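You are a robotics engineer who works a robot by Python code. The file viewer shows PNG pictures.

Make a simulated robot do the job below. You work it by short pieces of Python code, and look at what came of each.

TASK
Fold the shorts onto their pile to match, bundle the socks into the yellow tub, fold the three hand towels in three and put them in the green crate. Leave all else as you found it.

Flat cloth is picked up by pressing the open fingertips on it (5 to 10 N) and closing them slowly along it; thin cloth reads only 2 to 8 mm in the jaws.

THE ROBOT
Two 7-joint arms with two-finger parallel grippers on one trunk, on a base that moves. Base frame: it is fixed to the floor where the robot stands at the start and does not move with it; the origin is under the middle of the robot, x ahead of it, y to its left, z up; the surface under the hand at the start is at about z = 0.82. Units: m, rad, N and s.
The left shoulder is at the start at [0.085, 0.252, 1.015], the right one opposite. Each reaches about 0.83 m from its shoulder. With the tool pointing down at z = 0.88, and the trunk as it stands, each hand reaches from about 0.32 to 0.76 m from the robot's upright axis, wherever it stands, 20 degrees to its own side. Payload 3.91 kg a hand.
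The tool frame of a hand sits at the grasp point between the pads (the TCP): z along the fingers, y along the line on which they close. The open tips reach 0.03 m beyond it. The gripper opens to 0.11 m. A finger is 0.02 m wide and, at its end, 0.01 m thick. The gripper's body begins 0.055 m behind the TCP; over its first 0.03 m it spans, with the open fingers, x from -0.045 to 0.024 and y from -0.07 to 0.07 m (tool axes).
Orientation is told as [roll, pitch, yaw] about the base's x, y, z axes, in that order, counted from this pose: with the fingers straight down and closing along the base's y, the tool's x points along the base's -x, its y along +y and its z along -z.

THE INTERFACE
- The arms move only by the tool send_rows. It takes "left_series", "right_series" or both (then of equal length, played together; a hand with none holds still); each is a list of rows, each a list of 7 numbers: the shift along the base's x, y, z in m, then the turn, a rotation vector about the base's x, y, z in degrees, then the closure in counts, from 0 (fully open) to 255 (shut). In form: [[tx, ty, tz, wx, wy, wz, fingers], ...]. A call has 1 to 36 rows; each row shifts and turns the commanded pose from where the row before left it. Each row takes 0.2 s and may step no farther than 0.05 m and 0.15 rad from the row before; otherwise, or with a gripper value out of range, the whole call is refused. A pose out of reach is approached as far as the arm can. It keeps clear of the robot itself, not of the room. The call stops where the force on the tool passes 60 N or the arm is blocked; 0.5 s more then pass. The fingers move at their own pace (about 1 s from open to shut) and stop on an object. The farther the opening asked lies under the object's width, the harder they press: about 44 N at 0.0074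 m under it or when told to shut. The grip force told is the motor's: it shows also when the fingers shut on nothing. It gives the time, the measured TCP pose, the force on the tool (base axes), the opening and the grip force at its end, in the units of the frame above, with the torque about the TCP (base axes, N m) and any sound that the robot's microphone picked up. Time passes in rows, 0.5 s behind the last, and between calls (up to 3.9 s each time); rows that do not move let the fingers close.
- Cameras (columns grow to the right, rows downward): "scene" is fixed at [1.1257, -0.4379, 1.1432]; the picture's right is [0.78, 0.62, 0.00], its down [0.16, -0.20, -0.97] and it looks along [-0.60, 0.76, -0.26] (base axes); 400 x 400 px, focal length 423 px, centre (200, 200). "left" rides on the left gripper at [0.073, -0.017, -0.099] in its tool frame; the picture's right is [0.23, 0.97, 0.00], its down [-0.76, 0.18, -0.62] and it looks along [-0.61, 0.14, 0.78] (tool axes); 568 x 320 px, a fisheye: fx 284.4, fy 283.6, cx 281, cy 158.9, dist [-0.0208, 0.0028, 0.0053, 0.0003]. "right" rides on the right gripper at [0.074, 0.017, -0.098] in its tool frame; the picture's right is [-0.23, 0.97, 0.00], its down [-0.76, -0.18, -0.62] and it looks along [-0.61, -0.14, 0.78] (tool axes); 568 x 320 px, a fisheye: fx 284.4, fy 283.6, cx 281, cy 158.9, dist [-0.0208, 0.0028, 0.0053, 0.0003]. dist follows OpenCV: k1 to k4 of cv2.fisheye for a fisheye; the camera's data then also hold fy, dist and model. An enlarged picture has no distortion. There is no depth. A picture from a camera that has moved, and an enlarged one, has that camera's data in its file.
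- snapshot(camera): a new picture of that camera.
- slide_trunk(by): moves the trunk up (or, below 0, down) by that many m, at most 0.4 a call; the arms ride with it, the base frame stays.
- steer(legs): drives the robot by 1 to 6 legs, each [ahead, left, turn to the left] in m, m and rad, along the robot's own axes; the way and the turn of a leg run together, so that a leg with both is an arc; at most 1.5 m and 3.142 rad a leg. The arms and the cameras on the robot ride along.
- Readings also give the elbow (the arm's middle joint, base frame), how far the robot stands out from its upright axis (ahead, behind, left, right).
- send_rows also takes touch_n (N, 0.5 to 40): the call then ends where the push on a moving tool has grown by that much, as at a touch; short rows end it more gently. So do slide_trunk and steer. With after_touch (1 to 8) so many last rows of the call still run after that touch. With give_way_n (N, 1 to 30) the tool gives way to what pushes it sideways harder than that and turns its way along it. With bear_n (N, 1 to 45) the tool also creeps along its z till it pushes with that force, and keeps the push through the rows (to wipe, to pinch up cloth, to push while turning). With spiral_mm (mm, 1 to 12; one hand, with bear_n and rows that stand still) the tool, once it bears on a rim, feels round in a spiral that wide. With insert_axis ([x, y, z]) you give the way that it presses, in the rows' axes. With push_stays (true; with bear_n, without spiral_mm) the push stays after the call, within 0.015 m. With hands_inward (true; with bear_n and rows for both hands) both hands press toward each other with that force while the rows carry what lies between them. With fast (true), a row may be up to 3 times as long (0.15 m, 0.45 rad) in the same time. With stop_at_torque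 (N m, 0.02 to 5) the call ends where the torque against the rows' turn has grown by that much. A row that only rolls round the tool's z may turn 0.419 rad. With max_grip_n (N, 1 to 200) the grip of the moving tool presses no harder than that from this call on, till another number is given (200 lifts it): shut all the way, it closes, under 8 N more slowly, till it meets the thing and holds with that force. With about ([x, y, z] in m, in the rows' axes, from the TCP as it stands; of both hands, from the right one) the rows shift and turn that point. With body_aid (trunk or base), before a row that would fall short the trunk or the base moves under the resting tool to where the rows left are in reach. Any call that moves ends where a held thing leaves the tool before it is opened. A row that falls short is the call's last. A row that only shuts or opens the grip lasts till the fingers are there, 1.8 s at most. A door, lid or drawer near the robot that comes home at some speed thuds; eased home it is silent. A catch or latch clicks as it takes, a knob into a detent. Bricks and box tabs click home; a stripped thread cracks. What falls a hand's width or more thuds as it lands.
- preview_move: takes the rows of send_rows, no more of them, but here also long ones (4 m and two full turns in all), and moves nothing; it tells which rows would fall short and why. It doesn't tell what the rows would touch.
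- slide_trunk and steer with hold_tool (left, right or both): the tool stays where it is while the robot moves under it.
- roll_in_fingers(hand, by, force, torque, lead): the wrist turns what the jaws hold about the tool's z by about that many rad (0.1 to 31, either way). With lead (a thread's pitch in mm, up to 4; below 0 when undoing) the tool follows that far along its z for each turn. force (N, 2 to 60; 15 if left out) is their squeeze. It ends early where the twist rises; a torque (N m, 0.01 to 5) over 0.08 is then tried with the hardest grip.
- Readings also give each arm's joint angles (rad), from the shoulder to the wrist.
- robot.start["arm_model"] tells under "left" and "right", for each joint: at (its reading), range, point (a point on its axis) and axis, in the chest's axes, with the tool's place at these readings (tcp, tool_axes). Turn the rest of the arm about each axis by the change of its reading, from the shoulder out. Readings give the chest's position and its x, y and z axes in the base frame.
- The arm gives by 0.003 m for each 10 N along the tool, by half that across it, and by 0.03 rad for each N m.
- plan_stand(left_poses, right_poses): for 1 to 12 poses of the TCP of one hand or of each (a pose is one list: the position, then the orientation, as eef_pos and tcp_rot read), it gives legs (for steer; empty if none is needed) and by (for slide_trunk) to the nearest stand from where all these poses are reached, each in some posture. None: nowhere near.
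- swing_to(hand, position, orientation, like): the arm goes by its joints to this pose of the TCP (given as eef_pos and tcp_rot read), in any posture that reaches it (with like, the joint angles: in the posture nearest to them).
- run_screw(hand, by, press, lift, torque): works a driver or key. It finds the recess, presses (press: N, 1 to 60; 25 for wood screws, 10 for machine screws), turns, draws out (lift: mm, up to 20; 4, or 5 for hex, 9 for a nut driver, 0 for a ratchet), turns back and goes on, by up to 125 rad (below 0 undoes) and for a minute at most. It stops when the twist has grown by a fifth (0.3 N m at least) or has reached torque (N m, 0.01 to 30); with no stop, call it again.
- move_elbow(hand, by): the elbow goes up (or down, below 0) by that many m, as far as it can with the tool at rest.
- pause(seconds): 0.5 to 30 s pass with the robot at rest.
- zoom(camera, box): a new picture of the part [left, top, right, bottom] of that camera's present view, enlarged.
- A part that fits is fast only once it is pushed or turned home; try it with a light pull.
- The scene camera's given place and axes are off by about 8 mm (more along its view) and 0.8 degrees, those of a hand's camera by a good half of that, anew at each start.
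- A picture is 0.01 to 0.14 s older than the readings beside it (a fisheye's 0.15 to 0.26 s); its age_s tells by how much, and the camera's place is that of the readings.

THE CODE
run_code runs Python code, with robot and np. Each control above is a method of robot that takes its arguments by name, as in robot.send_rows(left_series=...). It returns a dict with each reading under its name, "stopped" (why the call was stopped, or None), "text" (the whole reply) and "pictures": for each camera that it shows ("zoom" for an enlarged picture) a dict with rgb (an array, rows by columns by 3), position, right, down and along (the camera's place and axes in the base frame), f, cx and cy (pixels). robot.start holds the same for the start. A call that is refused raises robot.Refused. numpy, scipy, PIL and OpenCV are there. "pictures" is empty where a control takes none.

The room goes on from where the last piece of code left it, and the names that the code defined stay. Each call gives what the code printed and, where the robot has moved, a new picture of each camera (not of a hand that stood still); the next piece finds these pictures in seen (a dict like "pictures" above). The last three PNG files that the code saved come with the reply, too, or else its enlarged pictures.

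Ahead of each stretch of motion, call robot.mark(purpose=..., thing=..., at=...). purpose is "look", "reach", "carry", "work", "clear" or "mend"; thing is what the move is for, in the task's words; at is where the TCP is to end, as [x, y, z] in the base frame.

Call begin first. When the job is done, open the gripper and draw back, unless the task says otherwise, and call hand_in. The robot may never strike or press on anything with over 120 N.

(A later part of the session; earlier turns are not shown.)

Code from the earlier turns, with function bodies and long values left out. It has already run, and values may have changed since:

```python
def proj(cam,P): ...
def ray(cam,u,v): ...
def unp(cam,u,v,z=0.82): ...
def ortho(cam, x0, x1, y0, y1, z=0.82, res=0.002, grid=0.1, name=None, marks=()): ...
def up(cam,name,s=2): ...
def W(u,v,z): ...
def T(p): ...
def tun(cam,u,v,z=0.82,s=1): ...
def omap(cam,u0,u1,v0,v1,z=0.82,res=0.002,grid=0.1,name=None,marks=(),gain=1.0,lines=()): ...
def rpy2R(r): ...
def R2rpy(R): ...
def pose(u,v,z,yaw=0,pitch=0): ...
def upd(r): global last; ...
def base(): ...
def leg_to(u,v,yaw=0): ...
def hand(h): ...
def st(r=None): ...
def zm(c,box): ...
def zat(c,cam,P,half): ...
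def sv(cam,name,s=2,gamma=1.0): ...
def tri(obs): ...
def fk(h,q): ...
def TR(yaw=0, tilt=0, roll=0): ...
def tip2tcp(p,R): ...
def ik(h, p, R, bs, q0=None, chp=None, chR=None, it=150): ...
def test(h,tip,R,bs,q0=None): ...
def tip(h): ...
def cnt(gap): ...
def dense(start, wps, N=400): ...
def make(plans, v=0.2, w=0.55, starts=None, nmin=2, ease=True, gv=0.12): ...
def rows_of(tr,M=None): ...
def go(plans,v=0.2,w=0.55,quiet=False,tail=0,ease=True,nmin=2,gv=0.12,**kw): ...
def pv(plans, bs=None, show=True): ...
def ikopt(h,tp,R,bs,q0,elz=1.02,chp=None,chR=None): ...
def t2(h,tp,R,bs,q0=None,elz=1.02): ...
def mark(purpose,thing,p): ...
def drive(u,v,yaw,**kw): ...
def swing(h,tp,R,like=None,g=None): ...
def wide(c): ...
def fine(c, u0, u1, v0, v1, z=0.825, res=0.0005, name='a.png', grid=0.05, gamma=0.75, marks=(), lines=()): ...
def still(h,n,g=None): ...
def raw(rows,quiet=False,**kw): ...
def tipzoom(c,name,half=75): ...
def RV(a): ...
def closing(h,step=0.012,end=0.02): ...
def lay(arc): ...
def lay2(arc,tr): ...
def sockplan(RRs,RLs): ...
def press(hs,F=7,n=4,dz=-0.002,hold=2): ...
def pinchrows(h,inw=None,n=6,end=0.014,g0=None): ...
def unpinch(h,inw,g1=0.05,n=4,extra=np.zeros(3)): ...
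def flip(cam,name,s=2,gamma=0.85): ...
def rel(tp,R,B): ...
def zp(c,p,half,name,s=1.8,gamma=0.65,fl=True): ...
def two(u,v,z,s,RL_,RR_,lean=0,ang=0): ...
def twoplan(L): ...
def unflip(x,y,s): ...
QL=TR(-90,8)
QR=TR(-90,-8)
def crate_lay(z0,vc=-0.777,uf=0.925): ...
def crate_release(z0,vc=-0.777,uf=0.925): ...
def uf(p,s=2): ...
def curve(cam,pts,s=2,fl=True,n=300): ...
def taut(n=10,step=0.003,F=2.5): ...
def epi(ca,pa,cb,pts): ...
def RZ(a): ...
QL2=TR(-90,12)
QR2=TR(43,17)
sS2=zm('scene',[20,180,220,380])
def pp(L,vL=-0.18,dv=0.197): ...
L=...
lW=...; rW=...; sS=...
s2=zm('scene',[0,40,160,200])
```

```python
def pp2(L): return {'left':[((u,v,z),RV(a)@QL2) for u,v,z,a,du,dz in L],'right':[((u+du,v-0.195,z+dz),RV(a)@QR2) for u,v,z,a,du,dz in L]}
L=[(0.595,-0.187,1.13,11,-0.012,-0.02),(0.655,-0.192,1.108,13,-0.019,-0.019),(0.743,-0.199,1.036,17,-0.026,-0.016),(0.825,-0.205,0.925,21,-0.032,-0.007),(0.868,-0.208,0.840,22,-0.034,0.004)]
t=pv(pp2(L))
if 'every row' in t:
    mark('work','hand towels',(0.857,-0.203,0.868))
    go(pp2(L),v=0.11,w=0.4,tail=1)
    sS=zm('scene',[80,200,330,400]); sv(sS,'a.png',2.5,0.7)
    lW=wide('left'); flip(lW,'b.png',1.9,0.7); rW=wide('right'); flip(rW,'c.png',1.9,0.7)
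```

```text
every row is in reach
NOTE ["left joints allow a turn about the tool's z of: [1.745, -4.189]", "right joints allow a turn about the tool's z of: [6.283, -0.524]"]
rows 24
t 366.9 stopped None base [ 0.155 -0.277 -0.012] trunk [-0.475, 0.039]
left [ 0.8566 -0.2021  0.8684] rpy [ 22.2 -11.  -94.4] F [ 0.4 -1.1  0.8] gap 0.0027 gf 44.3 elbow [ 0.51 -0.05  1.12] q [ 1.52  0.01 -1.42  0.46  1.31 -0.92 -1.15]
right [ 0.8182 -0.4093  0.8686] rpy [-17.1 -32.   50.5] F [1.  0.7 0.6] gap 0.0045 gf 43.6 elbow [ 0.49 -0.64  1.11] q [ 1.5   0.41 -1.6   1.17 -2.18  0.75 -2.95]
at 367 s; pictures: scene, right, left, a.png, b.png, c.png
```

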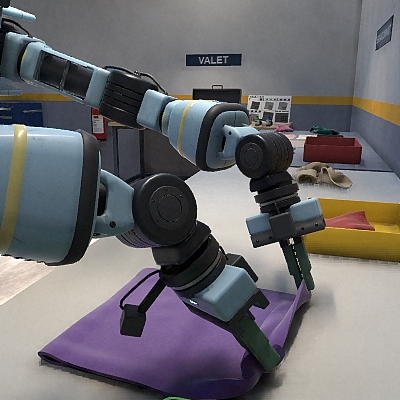

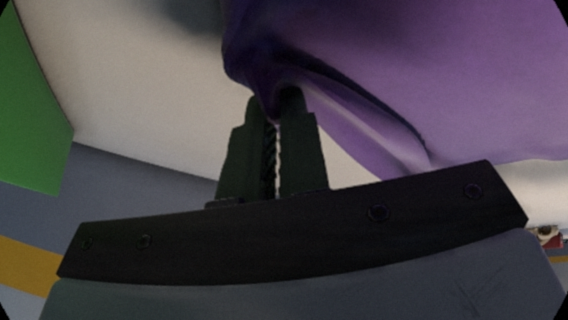

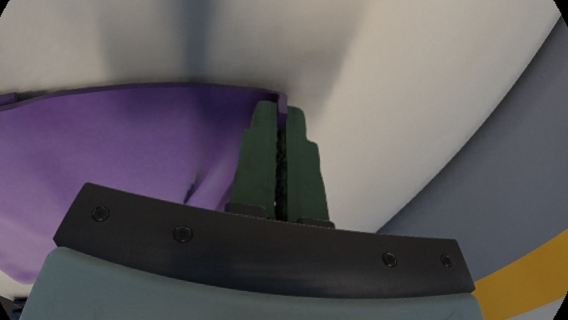

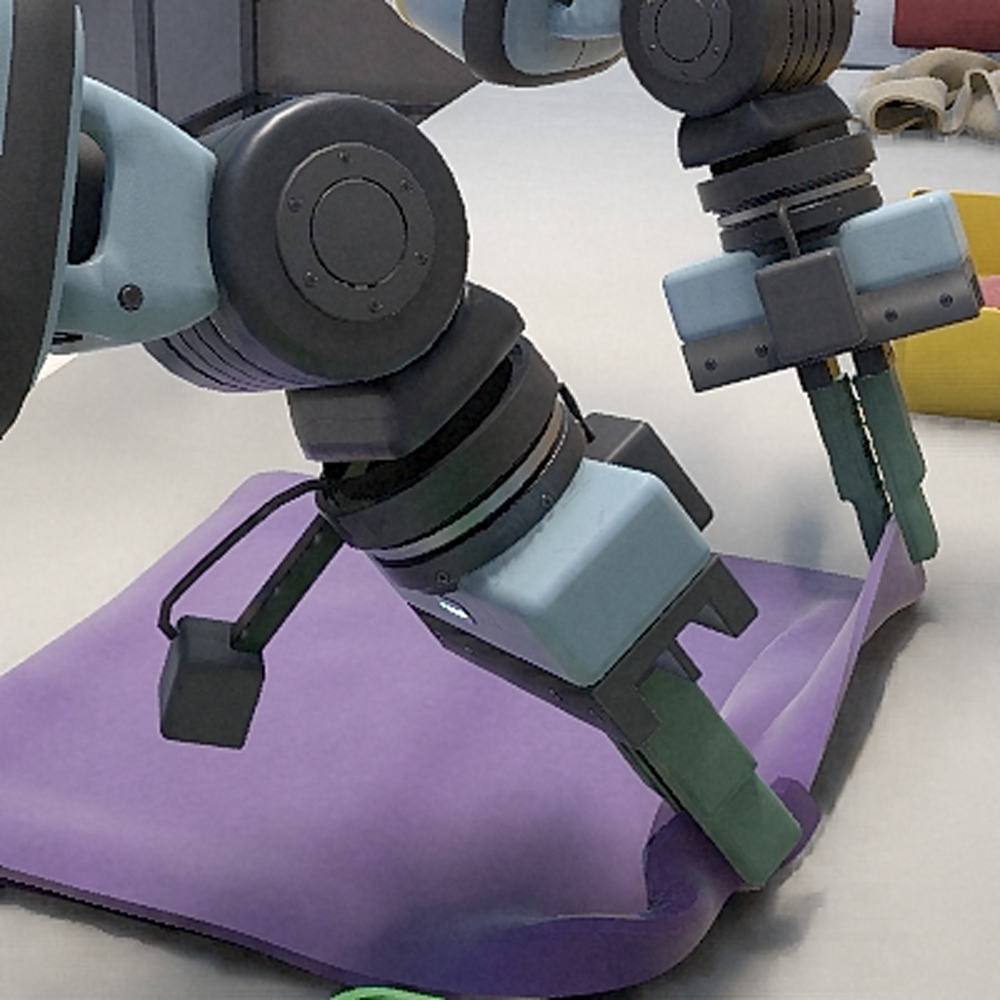

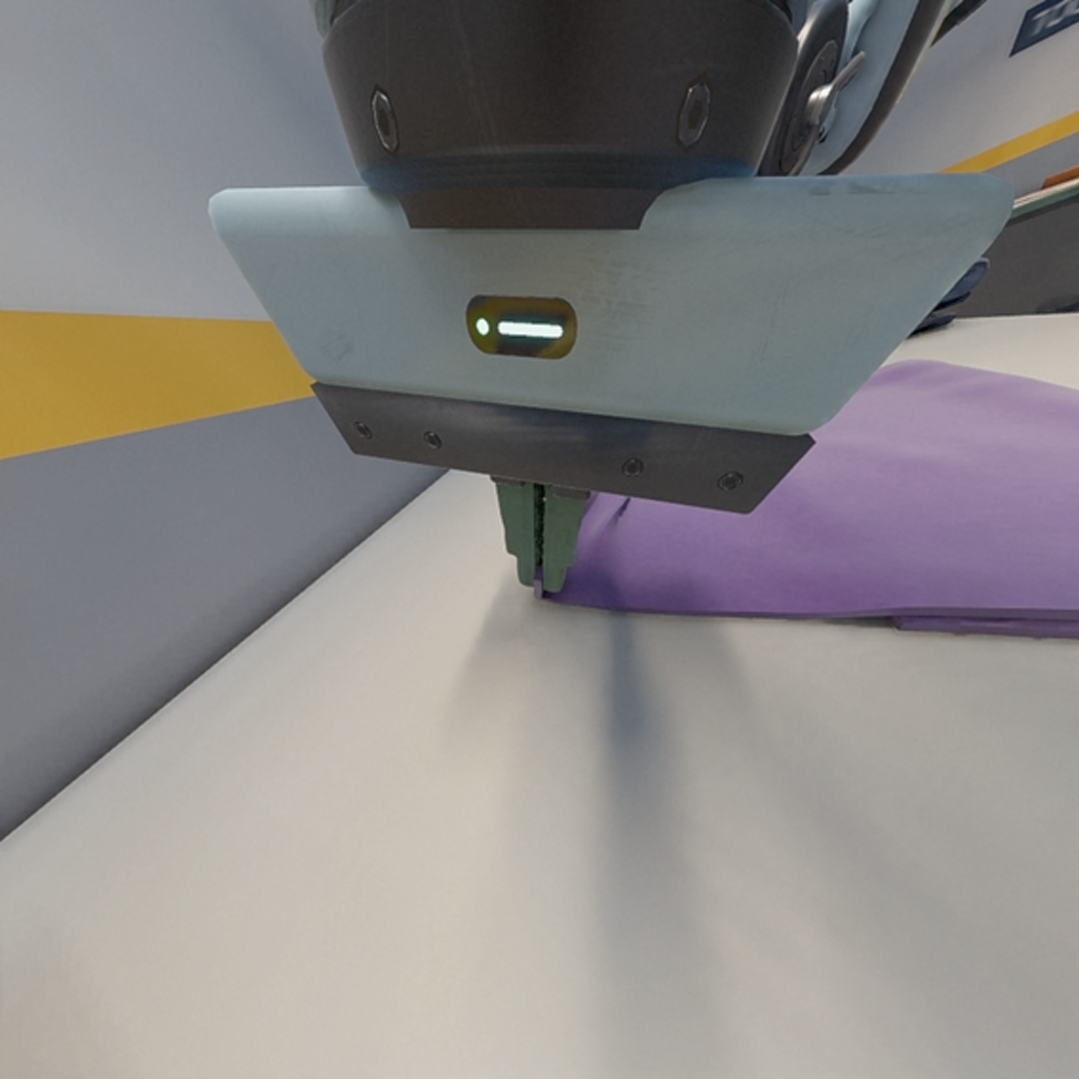

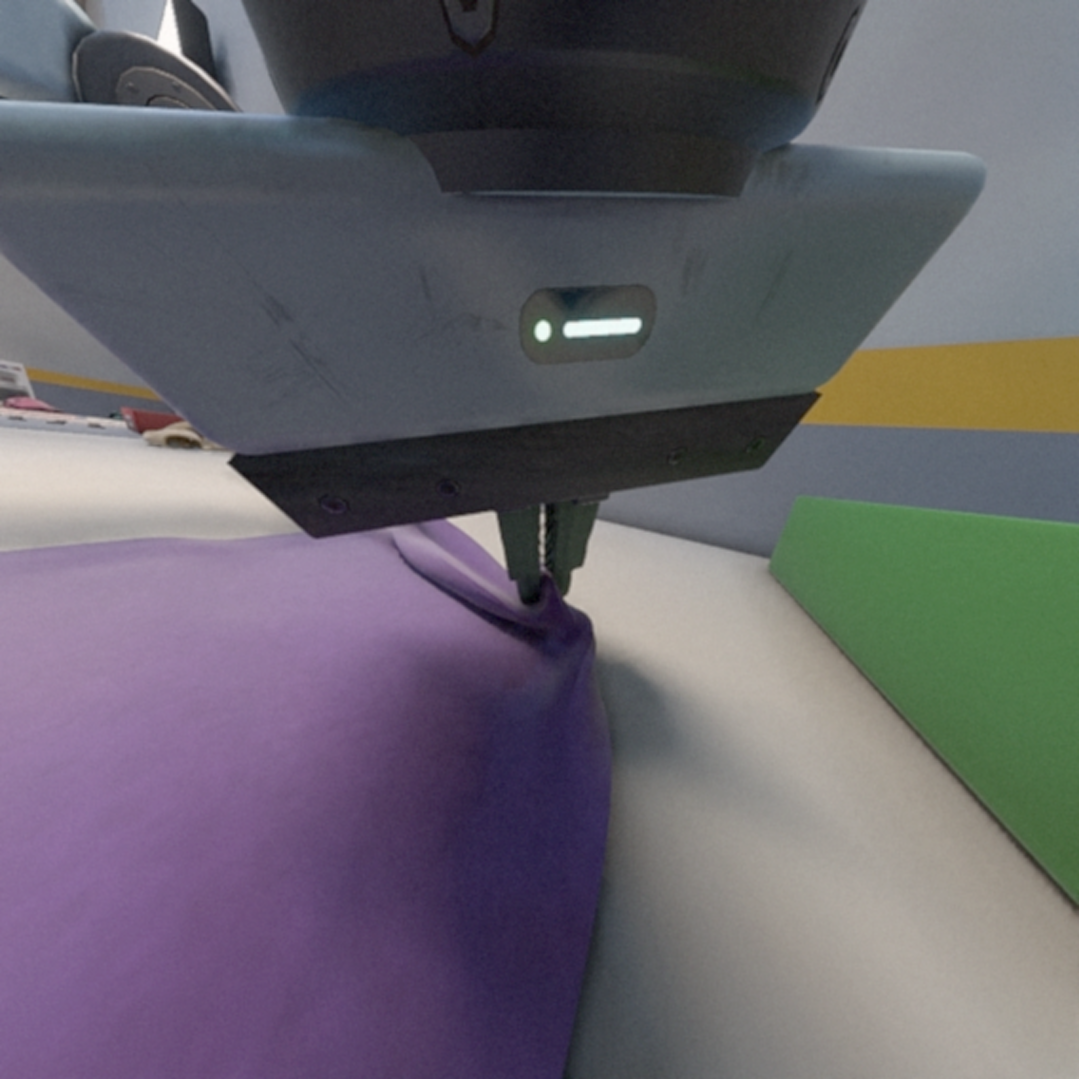

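```python
plan={'right':[((0.838,-0.412,0.848),RV(21)@TR(0,8)),((0.845,-0.428,0.842),RV(18)@TR(-48,4))]}
if 'every row' in pv(plan):
    mark('work','hand towels',(0.835,-0.426,0.87))
    go(plan,v=0.08,w=0.6,tail=1)
    sS=zm('scene',[160,250,330,400]); sv(sS,'a.png',2.5,0.7)
    rW=zp('right',tuple(tip('right')[0]),130,'c.png',s=1.9,gamma=0.6)
```

```text
every row is in reach
NOTE ["right joints allow a turn about the tool's z of: [4.887, -1.396]"]
rows 16
t 370.6 stopped None base [ 0.155 -0.277 -0.012] trunk [-0.475, 0.039]
left [ 0.8565 -0.2035  0.8684] rpy [ 22.2 -11.  -94.5] F [ 0.4 -3.1  0.3] gap 0.0027 gf 44.6 elbow [ 0.51 -0.06  1.12] q [ 1.52  0.01 -1.42  0.46  1.31 -0.92 -1.15]
right [ 0.8344 -0.4247  0.8701] rpy [ 13.8 -15.4 -50.6] F [1.2 2.6 0.4] gap 0.0048 gf 43.4 elbow [ 0.5  -0.56  1.1 ] q [ 1.47  0.17 -1.32  0.78 -2.22  1.17 -1.64]
at 371 s; pictures: scene, right, a.png, c.png
```

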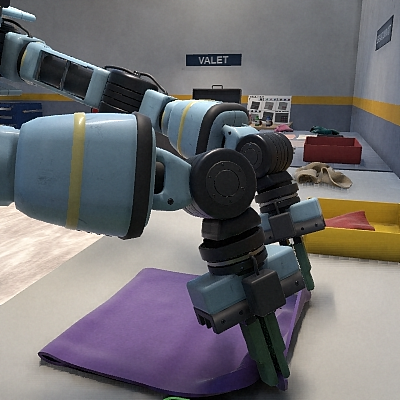

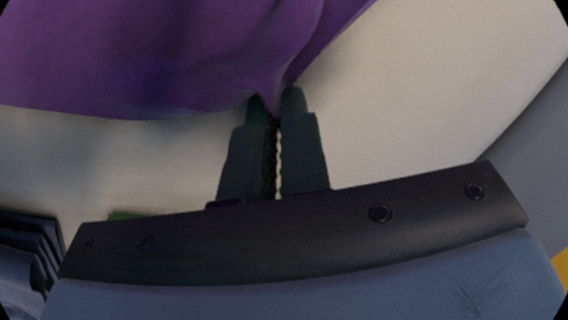

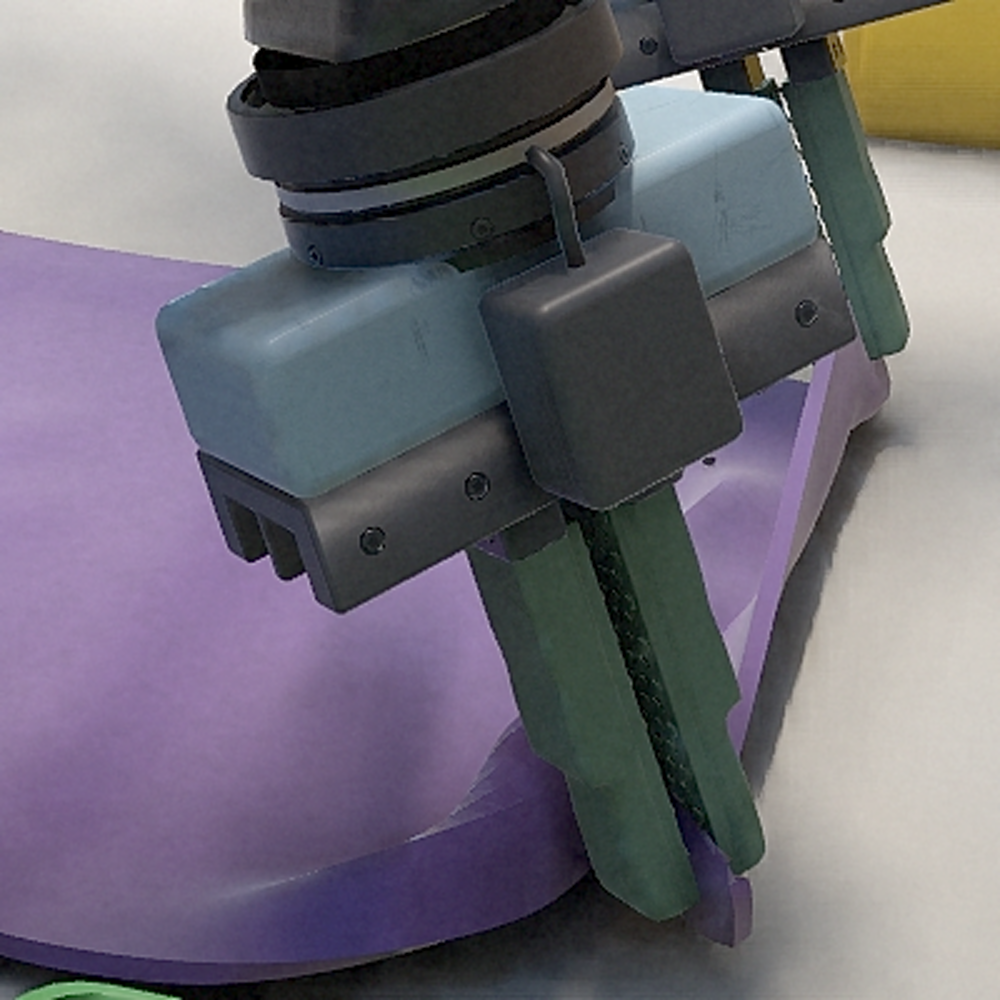

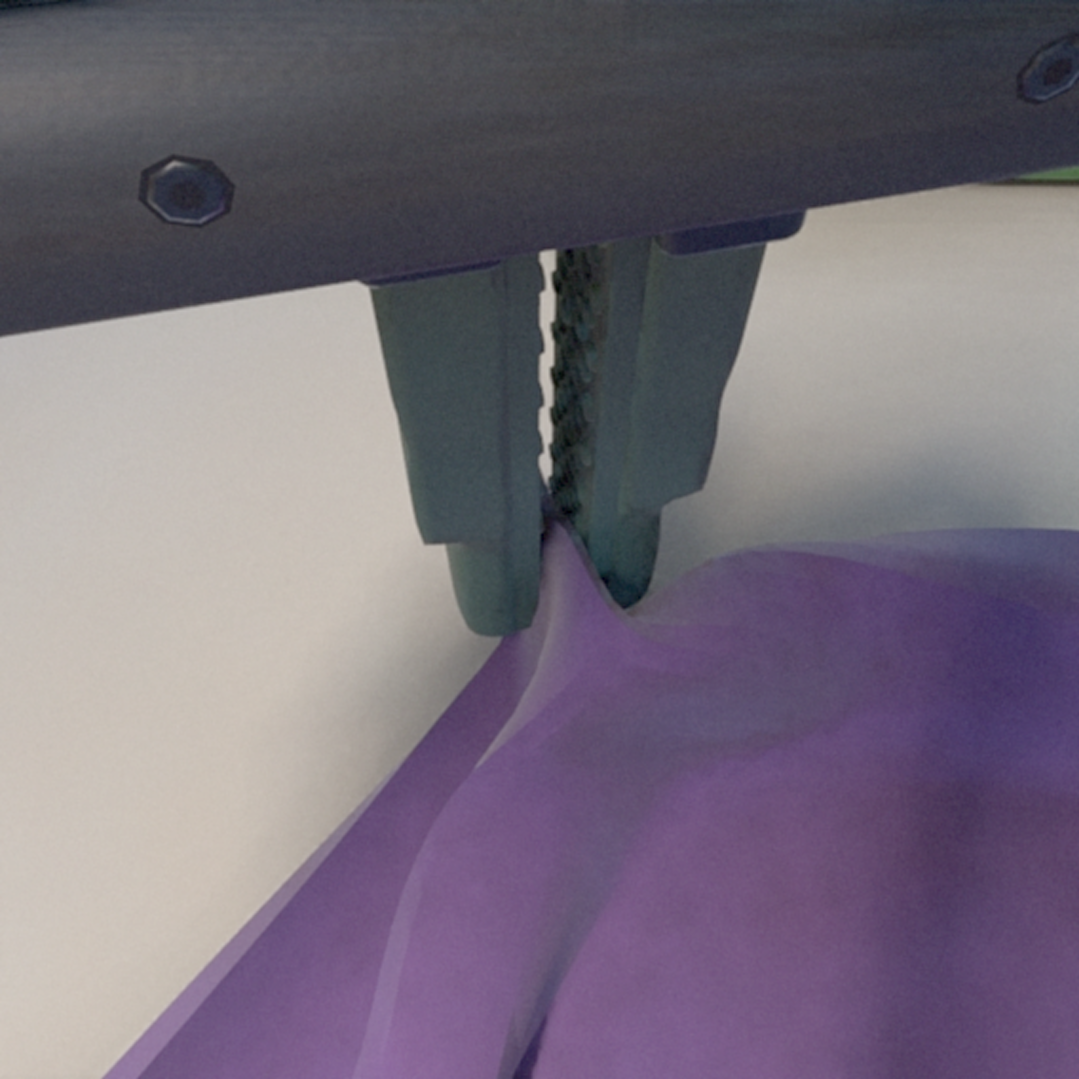

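```python
g=cnt(0.04); g8=cnt(0.08)
pl,RL=tip('left'); pr,Rr=tip('right')
QLh=RV(-2)@TR(-94,8); QRh=RV(-2)@TR(-94,-8)
plan={'left':[((0.870,-0.200,0.837),RL,cnt(0.025)),((0.874,-0.160,0.838),RL,g),((0.865,-0.155,0.885),RL,cnt(0.05)),((0.735,-0.215,0.96),QLh,g8)],
      'right':[((0.848,-0.432,0.840),Rr,cnt(0.025)),((0.858,-0.446,0.842),Rr,g),((0.85,-0.445,0.885),Rr,cnt(0.05)),((0.72,-0.425,0.96),QRh,g8)]}
if 'every row' in pv(plan):
    mark('clear','hand towels',(0.735,-0.21,0.99))
    go(plan,v=0.13,w=0.6,gv=0.06)
    fine('left',0.5,0.95,-0.55,-0.1,z=0.827,name='a.png'); fine('right',0.5,0.95,-0.55,-0.1,z=0.827,name='b.png')
    sS=zm('scene',[20,220,330,400]); sv(sS,'c.png',2.5,0.7)
```

```text
every row is in reach
NOTE ["left joints allow a turn about the tool's z of: [2.094, -3.84]", "right joints allow a turn about the tool's z of: [3.84, -2.269]"]
rows 15
t 374.0 stopped None base [ 0.155 -0.277 -0.012] trunk [-0.475, 0.039]
left [ 0.7366 -0.2089  0.9896] rpy [ -1.6  -8.1 -93.7] F [-0.2  0.2  0.2] gap 0.0786 gf 0.1 elbow [0.52 0.03 1.18] q [ 1.7   0.26 -1.44  1.12  1.52 -1.51 -0.79]
right [ 0.7204 -0.4312  0.9893] rpy [ -2.4   7.5 -94.3] F [ 1.1 -0.  -0.5] gap 0.0786 gf 0.0 elbow [ 0.49 -0.64  1.12] q [ 1.46  0.4  -1.03  1.31 -1.91  1.75 -0.73]
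at 374 s; pictures: scene, right, left, a.png, b.png, c.png
```

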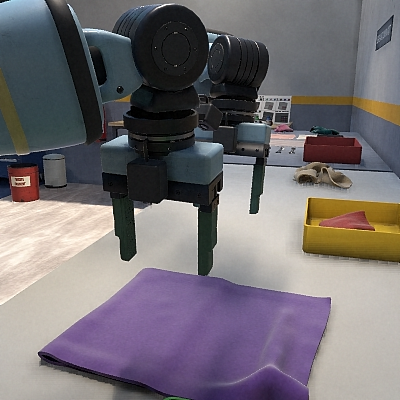

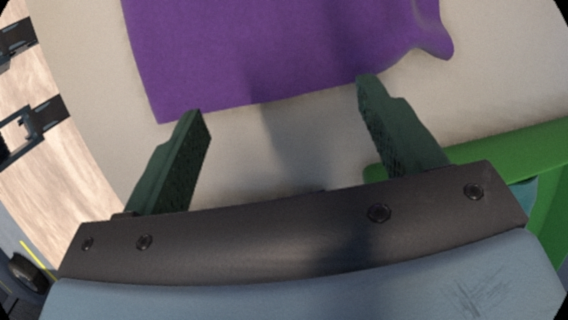

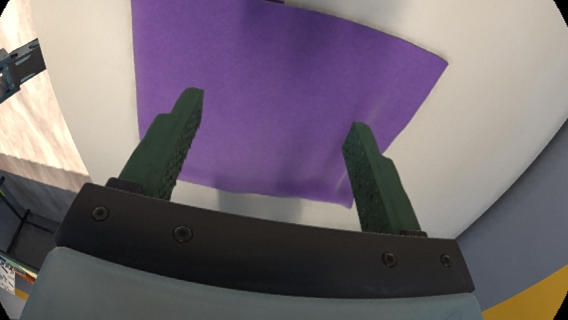

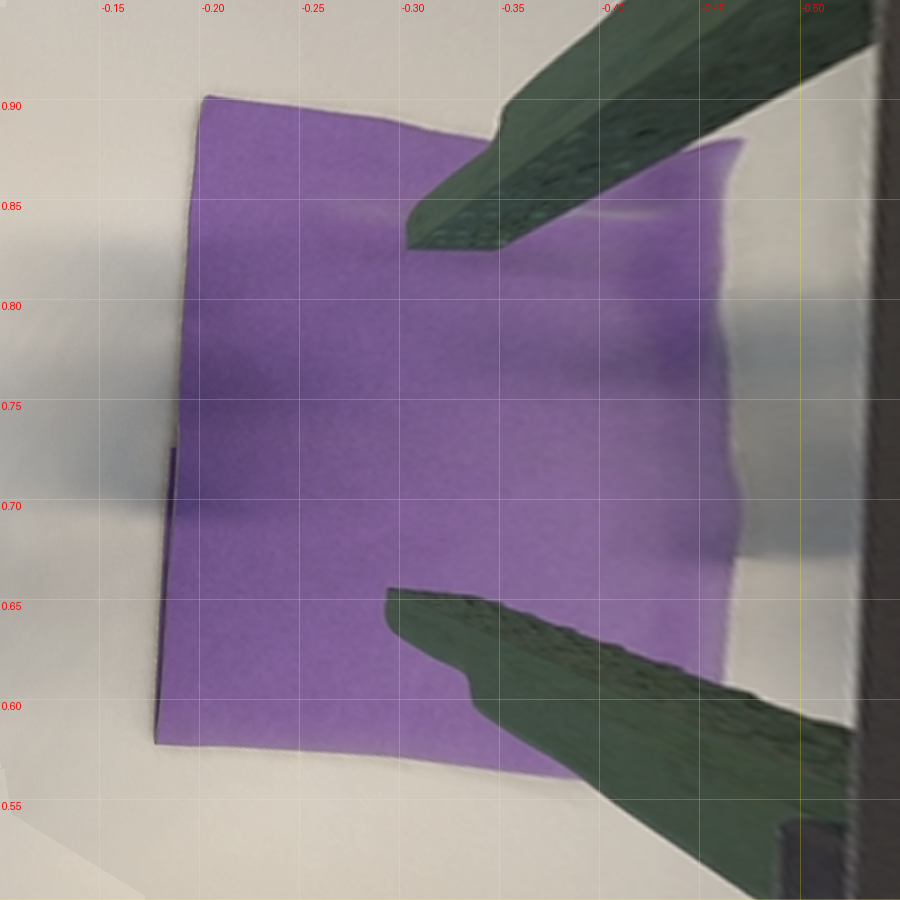

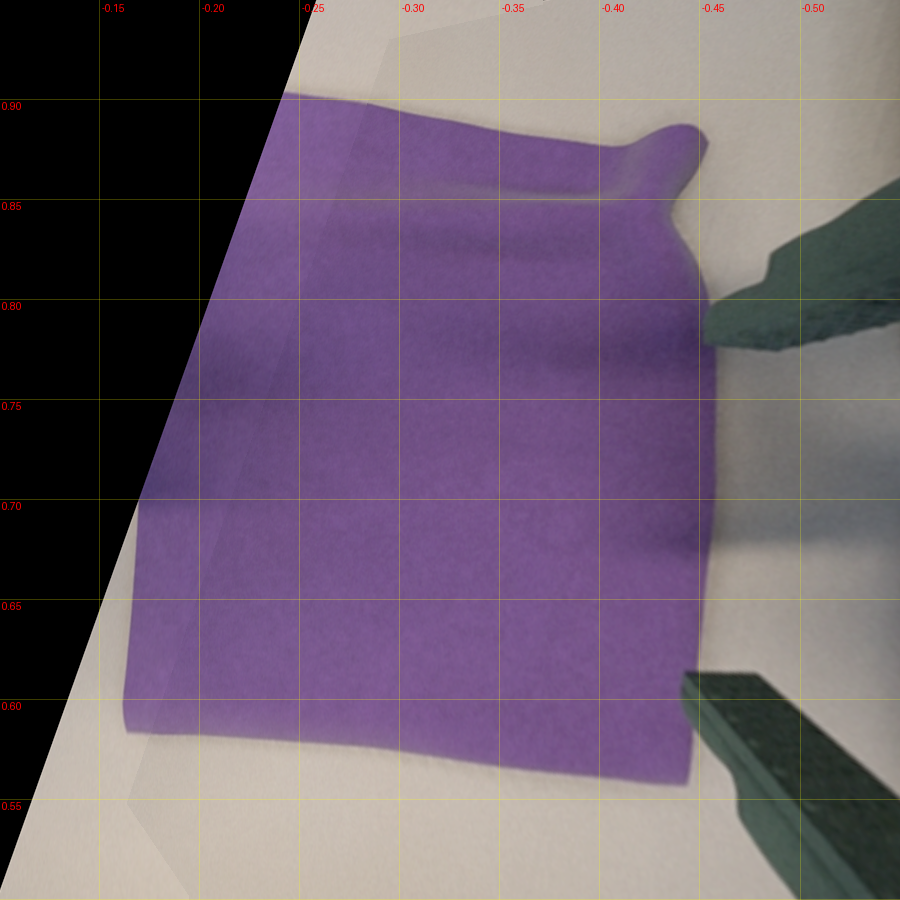

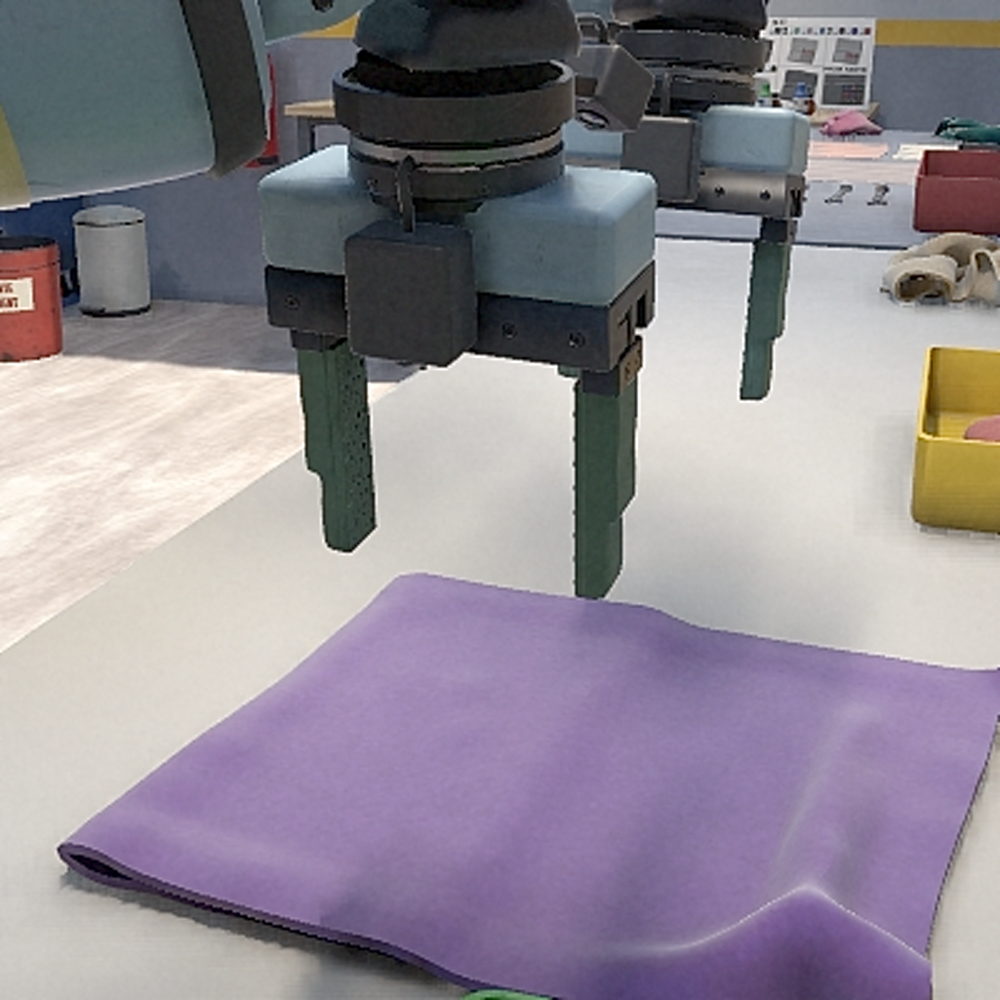

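```python
QLh=RV(-2)@TR(-94.5,8); QRh=RV(-2)@TR(-94.5,-8)
plan={'left':[((0.737,-0.230,0.87),QLh),((0.737,-0.230,0.834),QLh)],'right':[((0.722,-0.421,0.873),QRh),((0.722,-0.421,0.837),QRh)]}
if 'every row' in pv(plan):
    mark('reach','hand towels',(0.738,-0.226,0.86))
    go(plan,v=0.12,quiet=True)
    press(['left','right'],F=9,n=2,hold=3); st(); print(tip('left')[0],tip('right')[0])
    raw({h:pinchrows(h,n=9,end=0.022)+[[0,0,0,0,0,0,255]] for h in ('left','right')},bear_n=9,insert_axis=[0,0,-1])
    sS=zm('scene',[20,220,330,400]); sv(sS,'c.png',2.5,0.7)
    zp('left',tuple(tip('left')[0]),130,'a.png',s=1.5,gamma=0.6); zp('right',tuple(tip('right')[0]),130,'b.png',s=1.5,gamma=0.6)
```

```text
every row is in reach
NOTE ["left joints allow a turn about the tool's z of: [2.094, -3.84]", "right joints allow a turn about the tool's z of: [4.189, -2.094]"]
NOTE ['left_mean force: [-0.73, 1.54, 10.67]', 'right_mean force: [1.98, 0.19, 10.05]', "left joints allow a turn about the tool's z of: [1.92, -4.014]", "right joints allow a turn about the tool's z of: [4.189, -2.094]"]
t 377.0 stopped None base [ 0.156 -0.277 -0.012] trunk [-0.475, 0.039]
left [ 0.7382 -0.226   0.8563] rpy [ -2.1  -7.9 -94.1] F [ 0.5  1.7 10.4] gap 0.0786 gf 0.0 elbow [ 0.51 -0.02  1.11] q [ 1.5   0.12 -1.47  0.84  1.41 -1.33 -0.94]
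right [ 0.7235 -0.4245  0.8586] rpy [ -1.7   7.7 -94.6] F [ 0.5 -0.9 11.7] gap 0.0786 gf 0.0 elbow [ 0.47 -0.62  1.07] q [ 1.31  0.35 -1.12  1.13 -2.01  1.49 -0.83]
[ 0.73683193 -0.23003827  0.82660446] [ 0.72295087 -0.42042975  0.82888232]
NOTE ['left_mean force: [-0.56, -0.66, 8.92]', 'right_mean force: [-0.01, 0.39, 8.93]', "left joints allow a turn about the tool's z of: [1.92, -4.014]", "right joints allow a turn about the tool's z of: [4.189, -2.094]"]
t 386.4 stopped None base [ 0.155 -0.277 -0.012] trunk [-0.475, 0.039]
left [ 0.7384 -0.2272  0.8572] rpy [ -2.3  -8.3 -94. ] F [-0.5 -0.4  9.3] gap 0.0084 gf 20.4 elbow [ 0.51 -0.02  1.11] q [ 1.5   0.12 -1.46  0.84  1.41 -1.33 -0.94]
right [ 0.7231 -0.424   0.8592] rpy [ -1.7   8.4 -94.6] F [-0.3  0.5  8.9] gap 0.0102 gf 39.8 elbow [ 0.47 -0.62  1.07] q [ 1.31  0.35 -1.12  1.14 -2.    1.48 -0.83]
tips {'left': array([ 0.7369, -0.2314,  0.8275]), 'right': array([ 0.7225, -0.4195,  0.8295])}
at 386 s; pictures: scene, right, left, c.png, a.png, b.png
```

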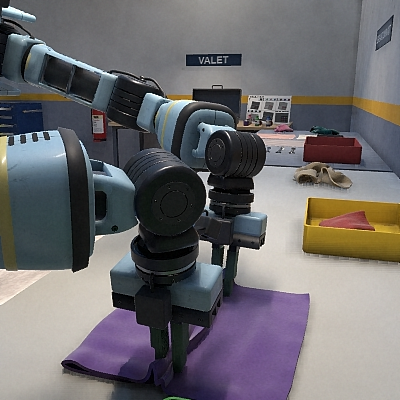

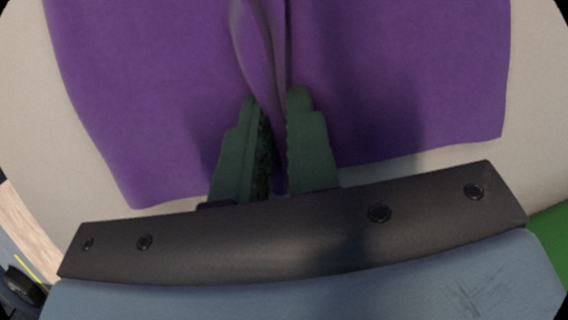

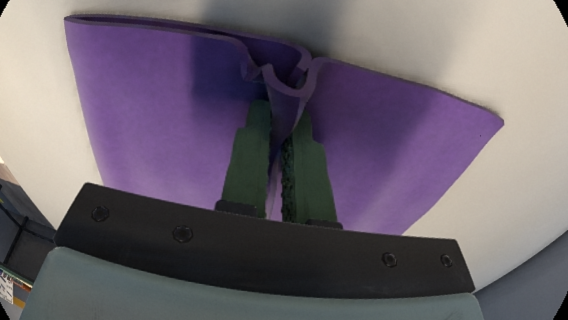

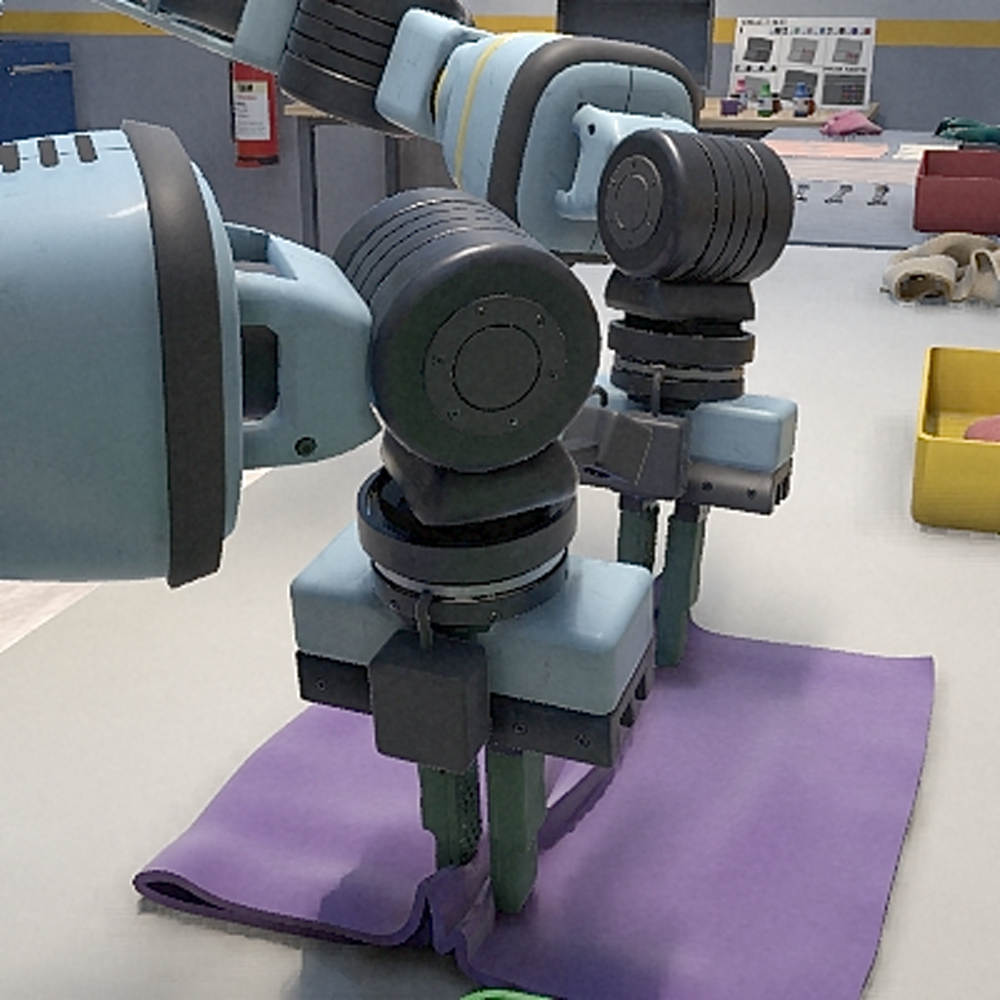

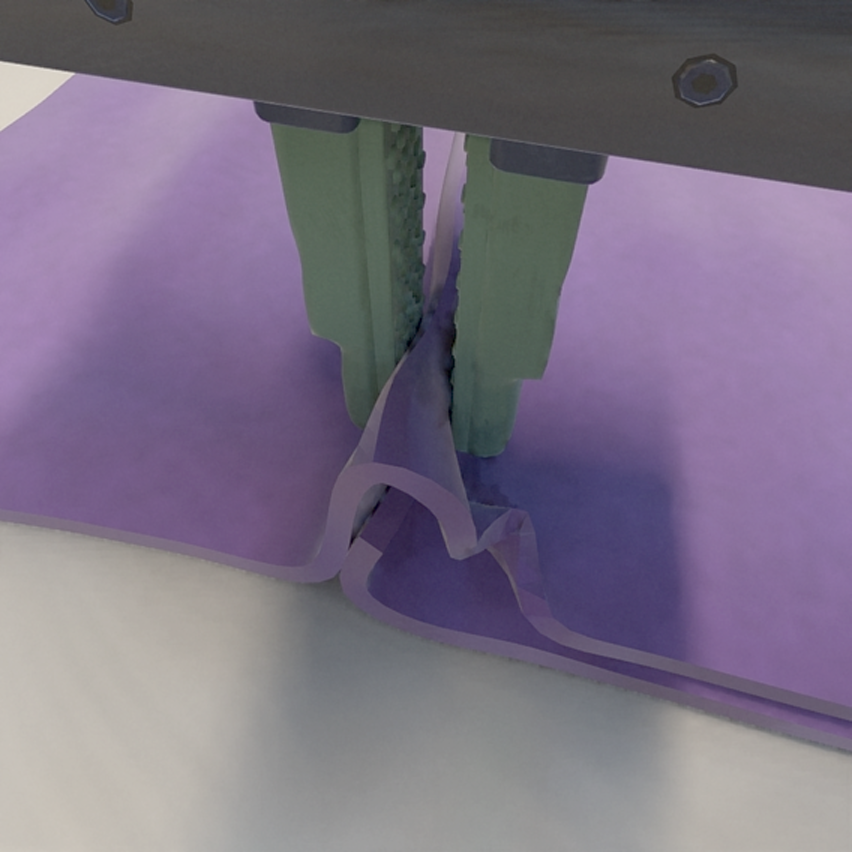

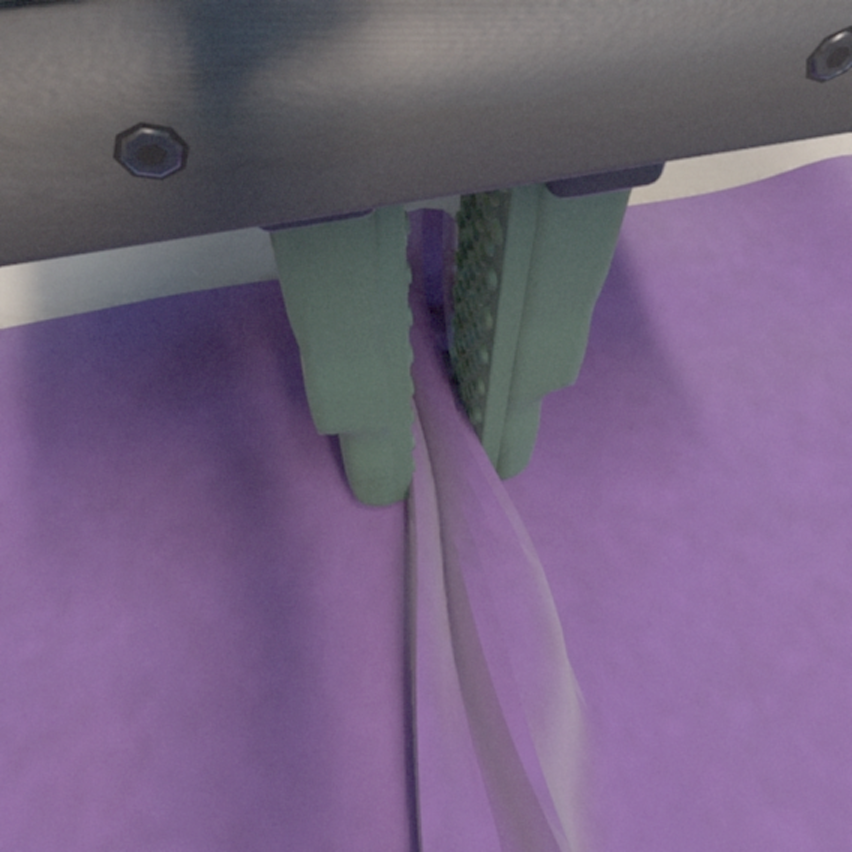

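```python
S2=float(np.linalg.norm((tip('left')[0]-tip('right')[0])[:2])); print(S2,np.allclose(QL,TR(-90,8)),np.allclose(QR,TR(-90,-8)))
plan=twoplan([(0.73,-0.325,0.88,S2,QL,QR,0,-4),(0.727,-0.325,0.97,S2,QL,QR,7,-2),(0.72,-0.32,1.065,S2,QL,QR,15,0)])
if 'every row' in pv(plan):
    mark('carry','hand towels',(0.712,-0.222,1.094))
    go(plan,v=0.11,w=0.4,tail=1)
    sS=zm('scene',[20,60,300,340]); sv(sS,'c.png',2.5,0.7)
    flip(wide('left'),'a.png',1.6,0.7); flip(wide('right'),'b.png',1.6,0.7)
```

```text
0.18872051256832795 True True
every row is in reach
NOTE ["left joints allow a turn about the tool's z of: [2.443, -3.665]", "right joints allow a turn about the tool's z of: [3.665, -2.443]"]
rows 13
t 389.3 stopped None base [ 0.155 -0.277 -0.012] trunk [-0.475, 0.039]
left [ 0.7129 -0.2202  1.0887] rpy [ 14.9  -7.6 -91.9] F [ 0.5 -0.9  0.3] gap 0.0072 gf 15.5 elbow [0.51 0.07 1.22] q [ 1.81  0.38 -1.36  1.53  1.35 -1.52 -0.45]
right [ 0.7123 -0.4183  1.0891] rpy [ 14.8   7.4 -88.1] F [ 0.8  0.3 -0.8] gap 0.0093 gf 36.4 elbow [ 0.49 -0.67  1.15] q [ 1.58  0.49 -1.02  1.62 -1.96  1.73 -0.63]
at 391 s; pictures: scene, right, left, c.png, a.png, b.png
```

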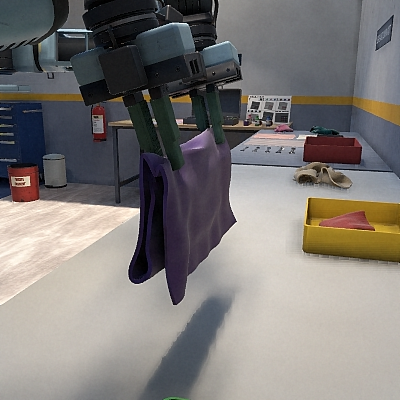

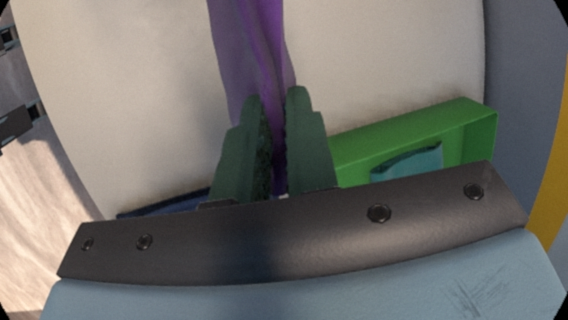

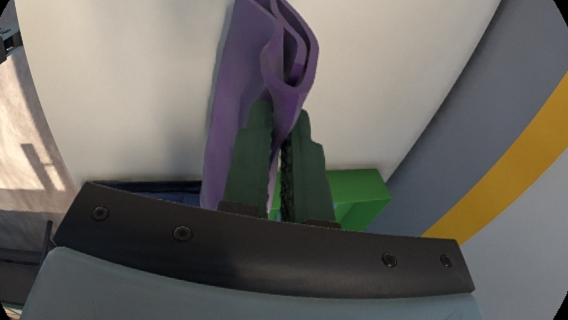

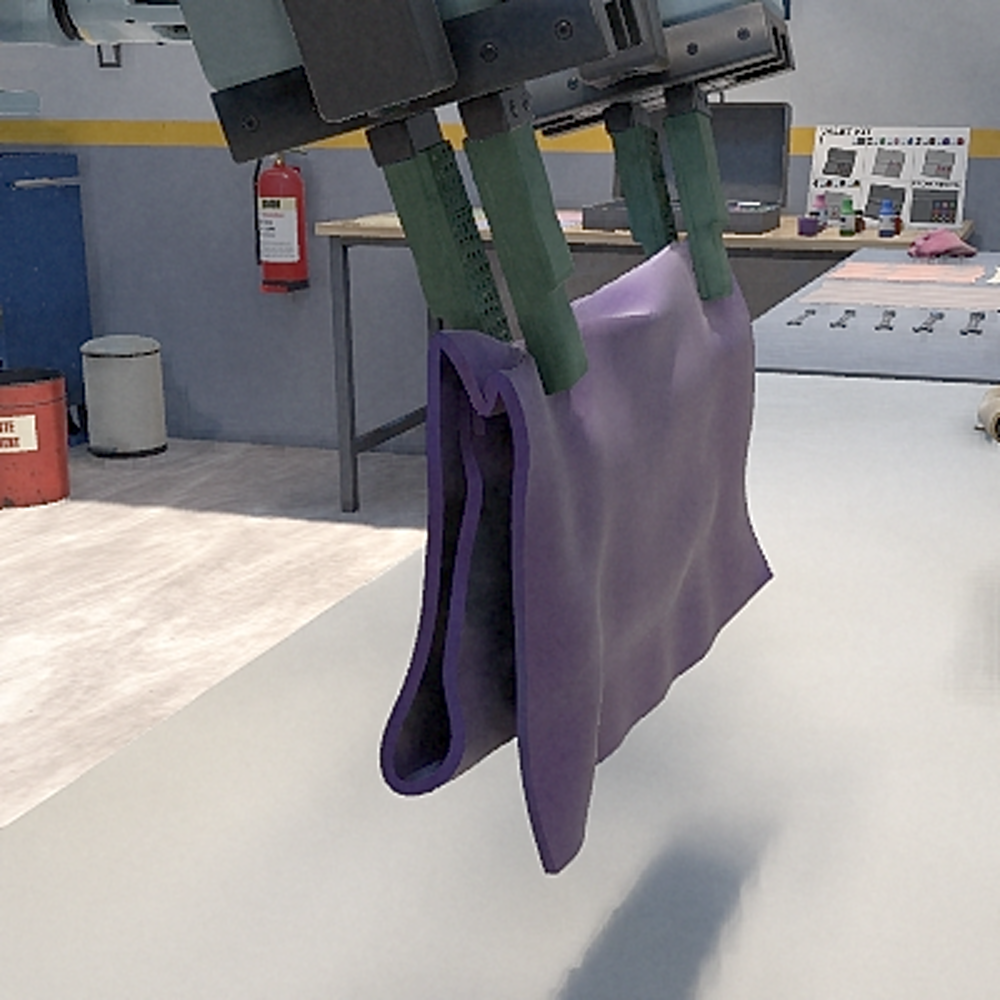

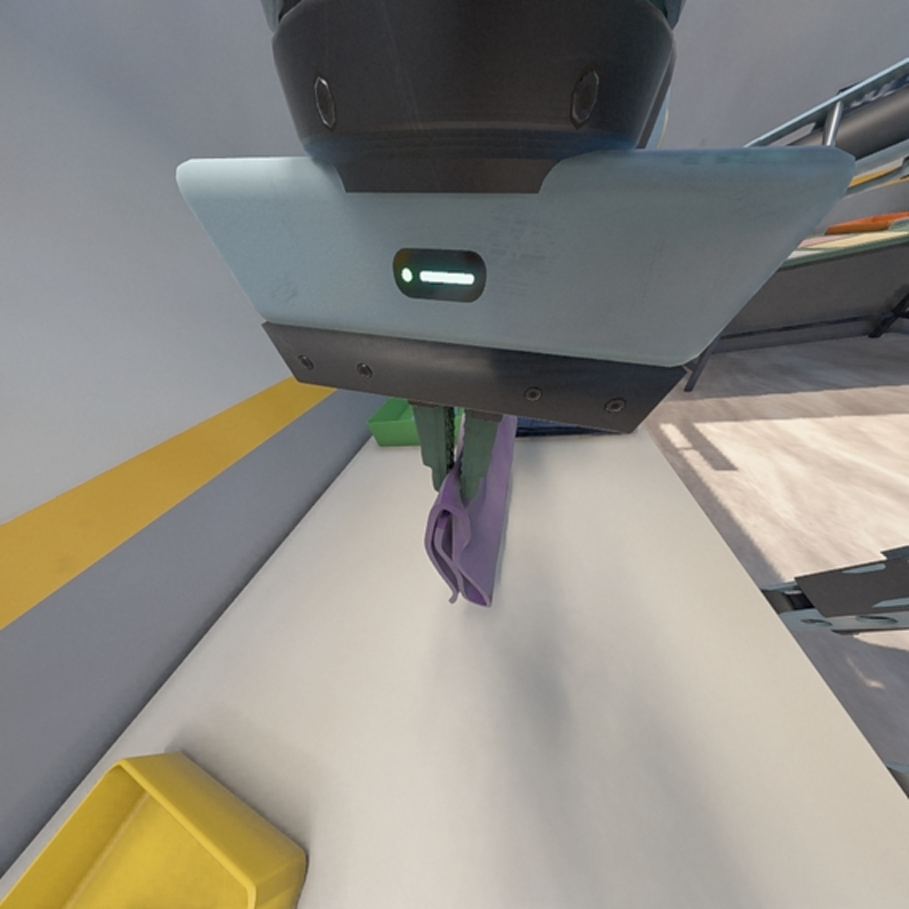

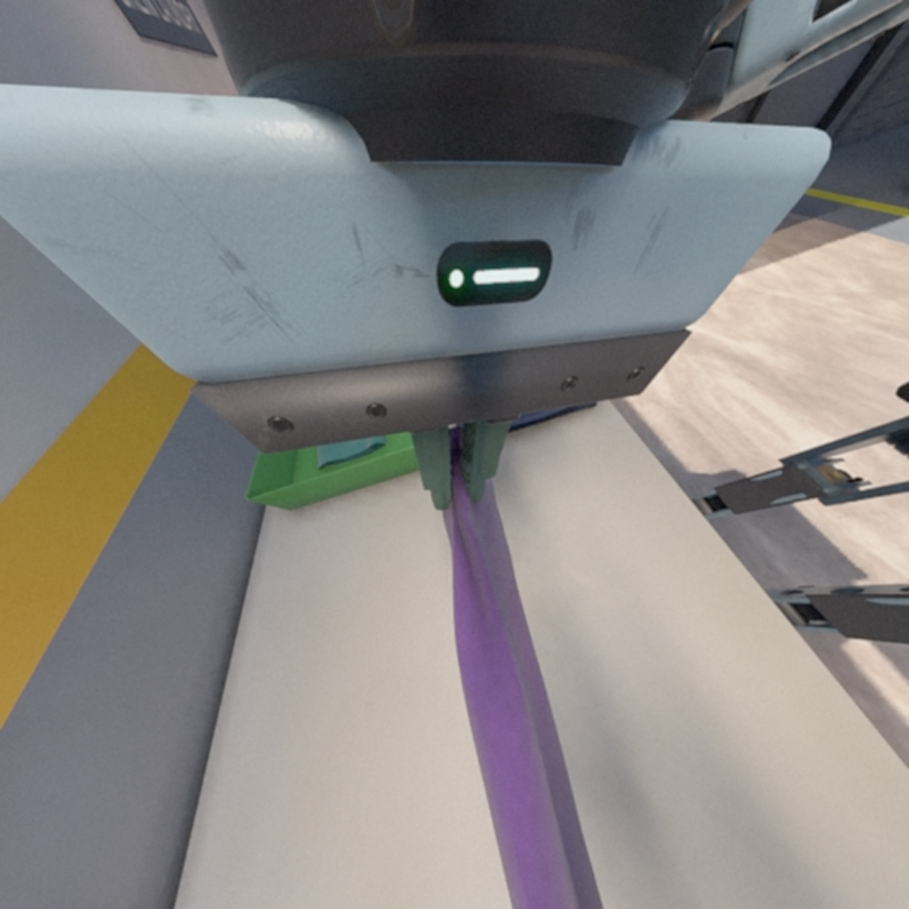

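```python
mark('carry','hand towels',(0.79,-0.68,1.09))
drive(0.23,-0.735,0); st()
fine('left',0.7,1.2,-1.05,-0.5,z=0.84,name='a.png',res=0.0006); fine('right',0.7,1.2,-1.05,-0.5,z=0.84,name='b.png',res=0.0006)
print(pv(crate_lay(0.842)))
```

```text
t 395.1 stopped None base [ 0.235 -0.725  0.001] trunk [-0.475, 0.039]
left [ 0.7894 -0.663   1.0879] rpy [ 15.2  -7.5 -91.3] F [ 0.5 -1.4  0.1] gap 0.0072 gf 16.5 elbow [ 0.58 -0.38  1.21] q [ 1.81  0.38 -1.37  1.54  1.35 -1.52 -0.45]
right [ 0.7914 -0.8613  1.088 ] rpy [ 14.8   7.5 -87.3] F [ 1.1  0.8 -1. ] gap 0.0093 gf 36.1 elbow [ 0.57 -1.11  1.15] q [ 1.58  0.49 -1.02  1.62 -1.96  1.73 -0.63]
every row is in reach
every row is in reach
at 396 s; pictures: scene, right, left, a.png, b.png
```

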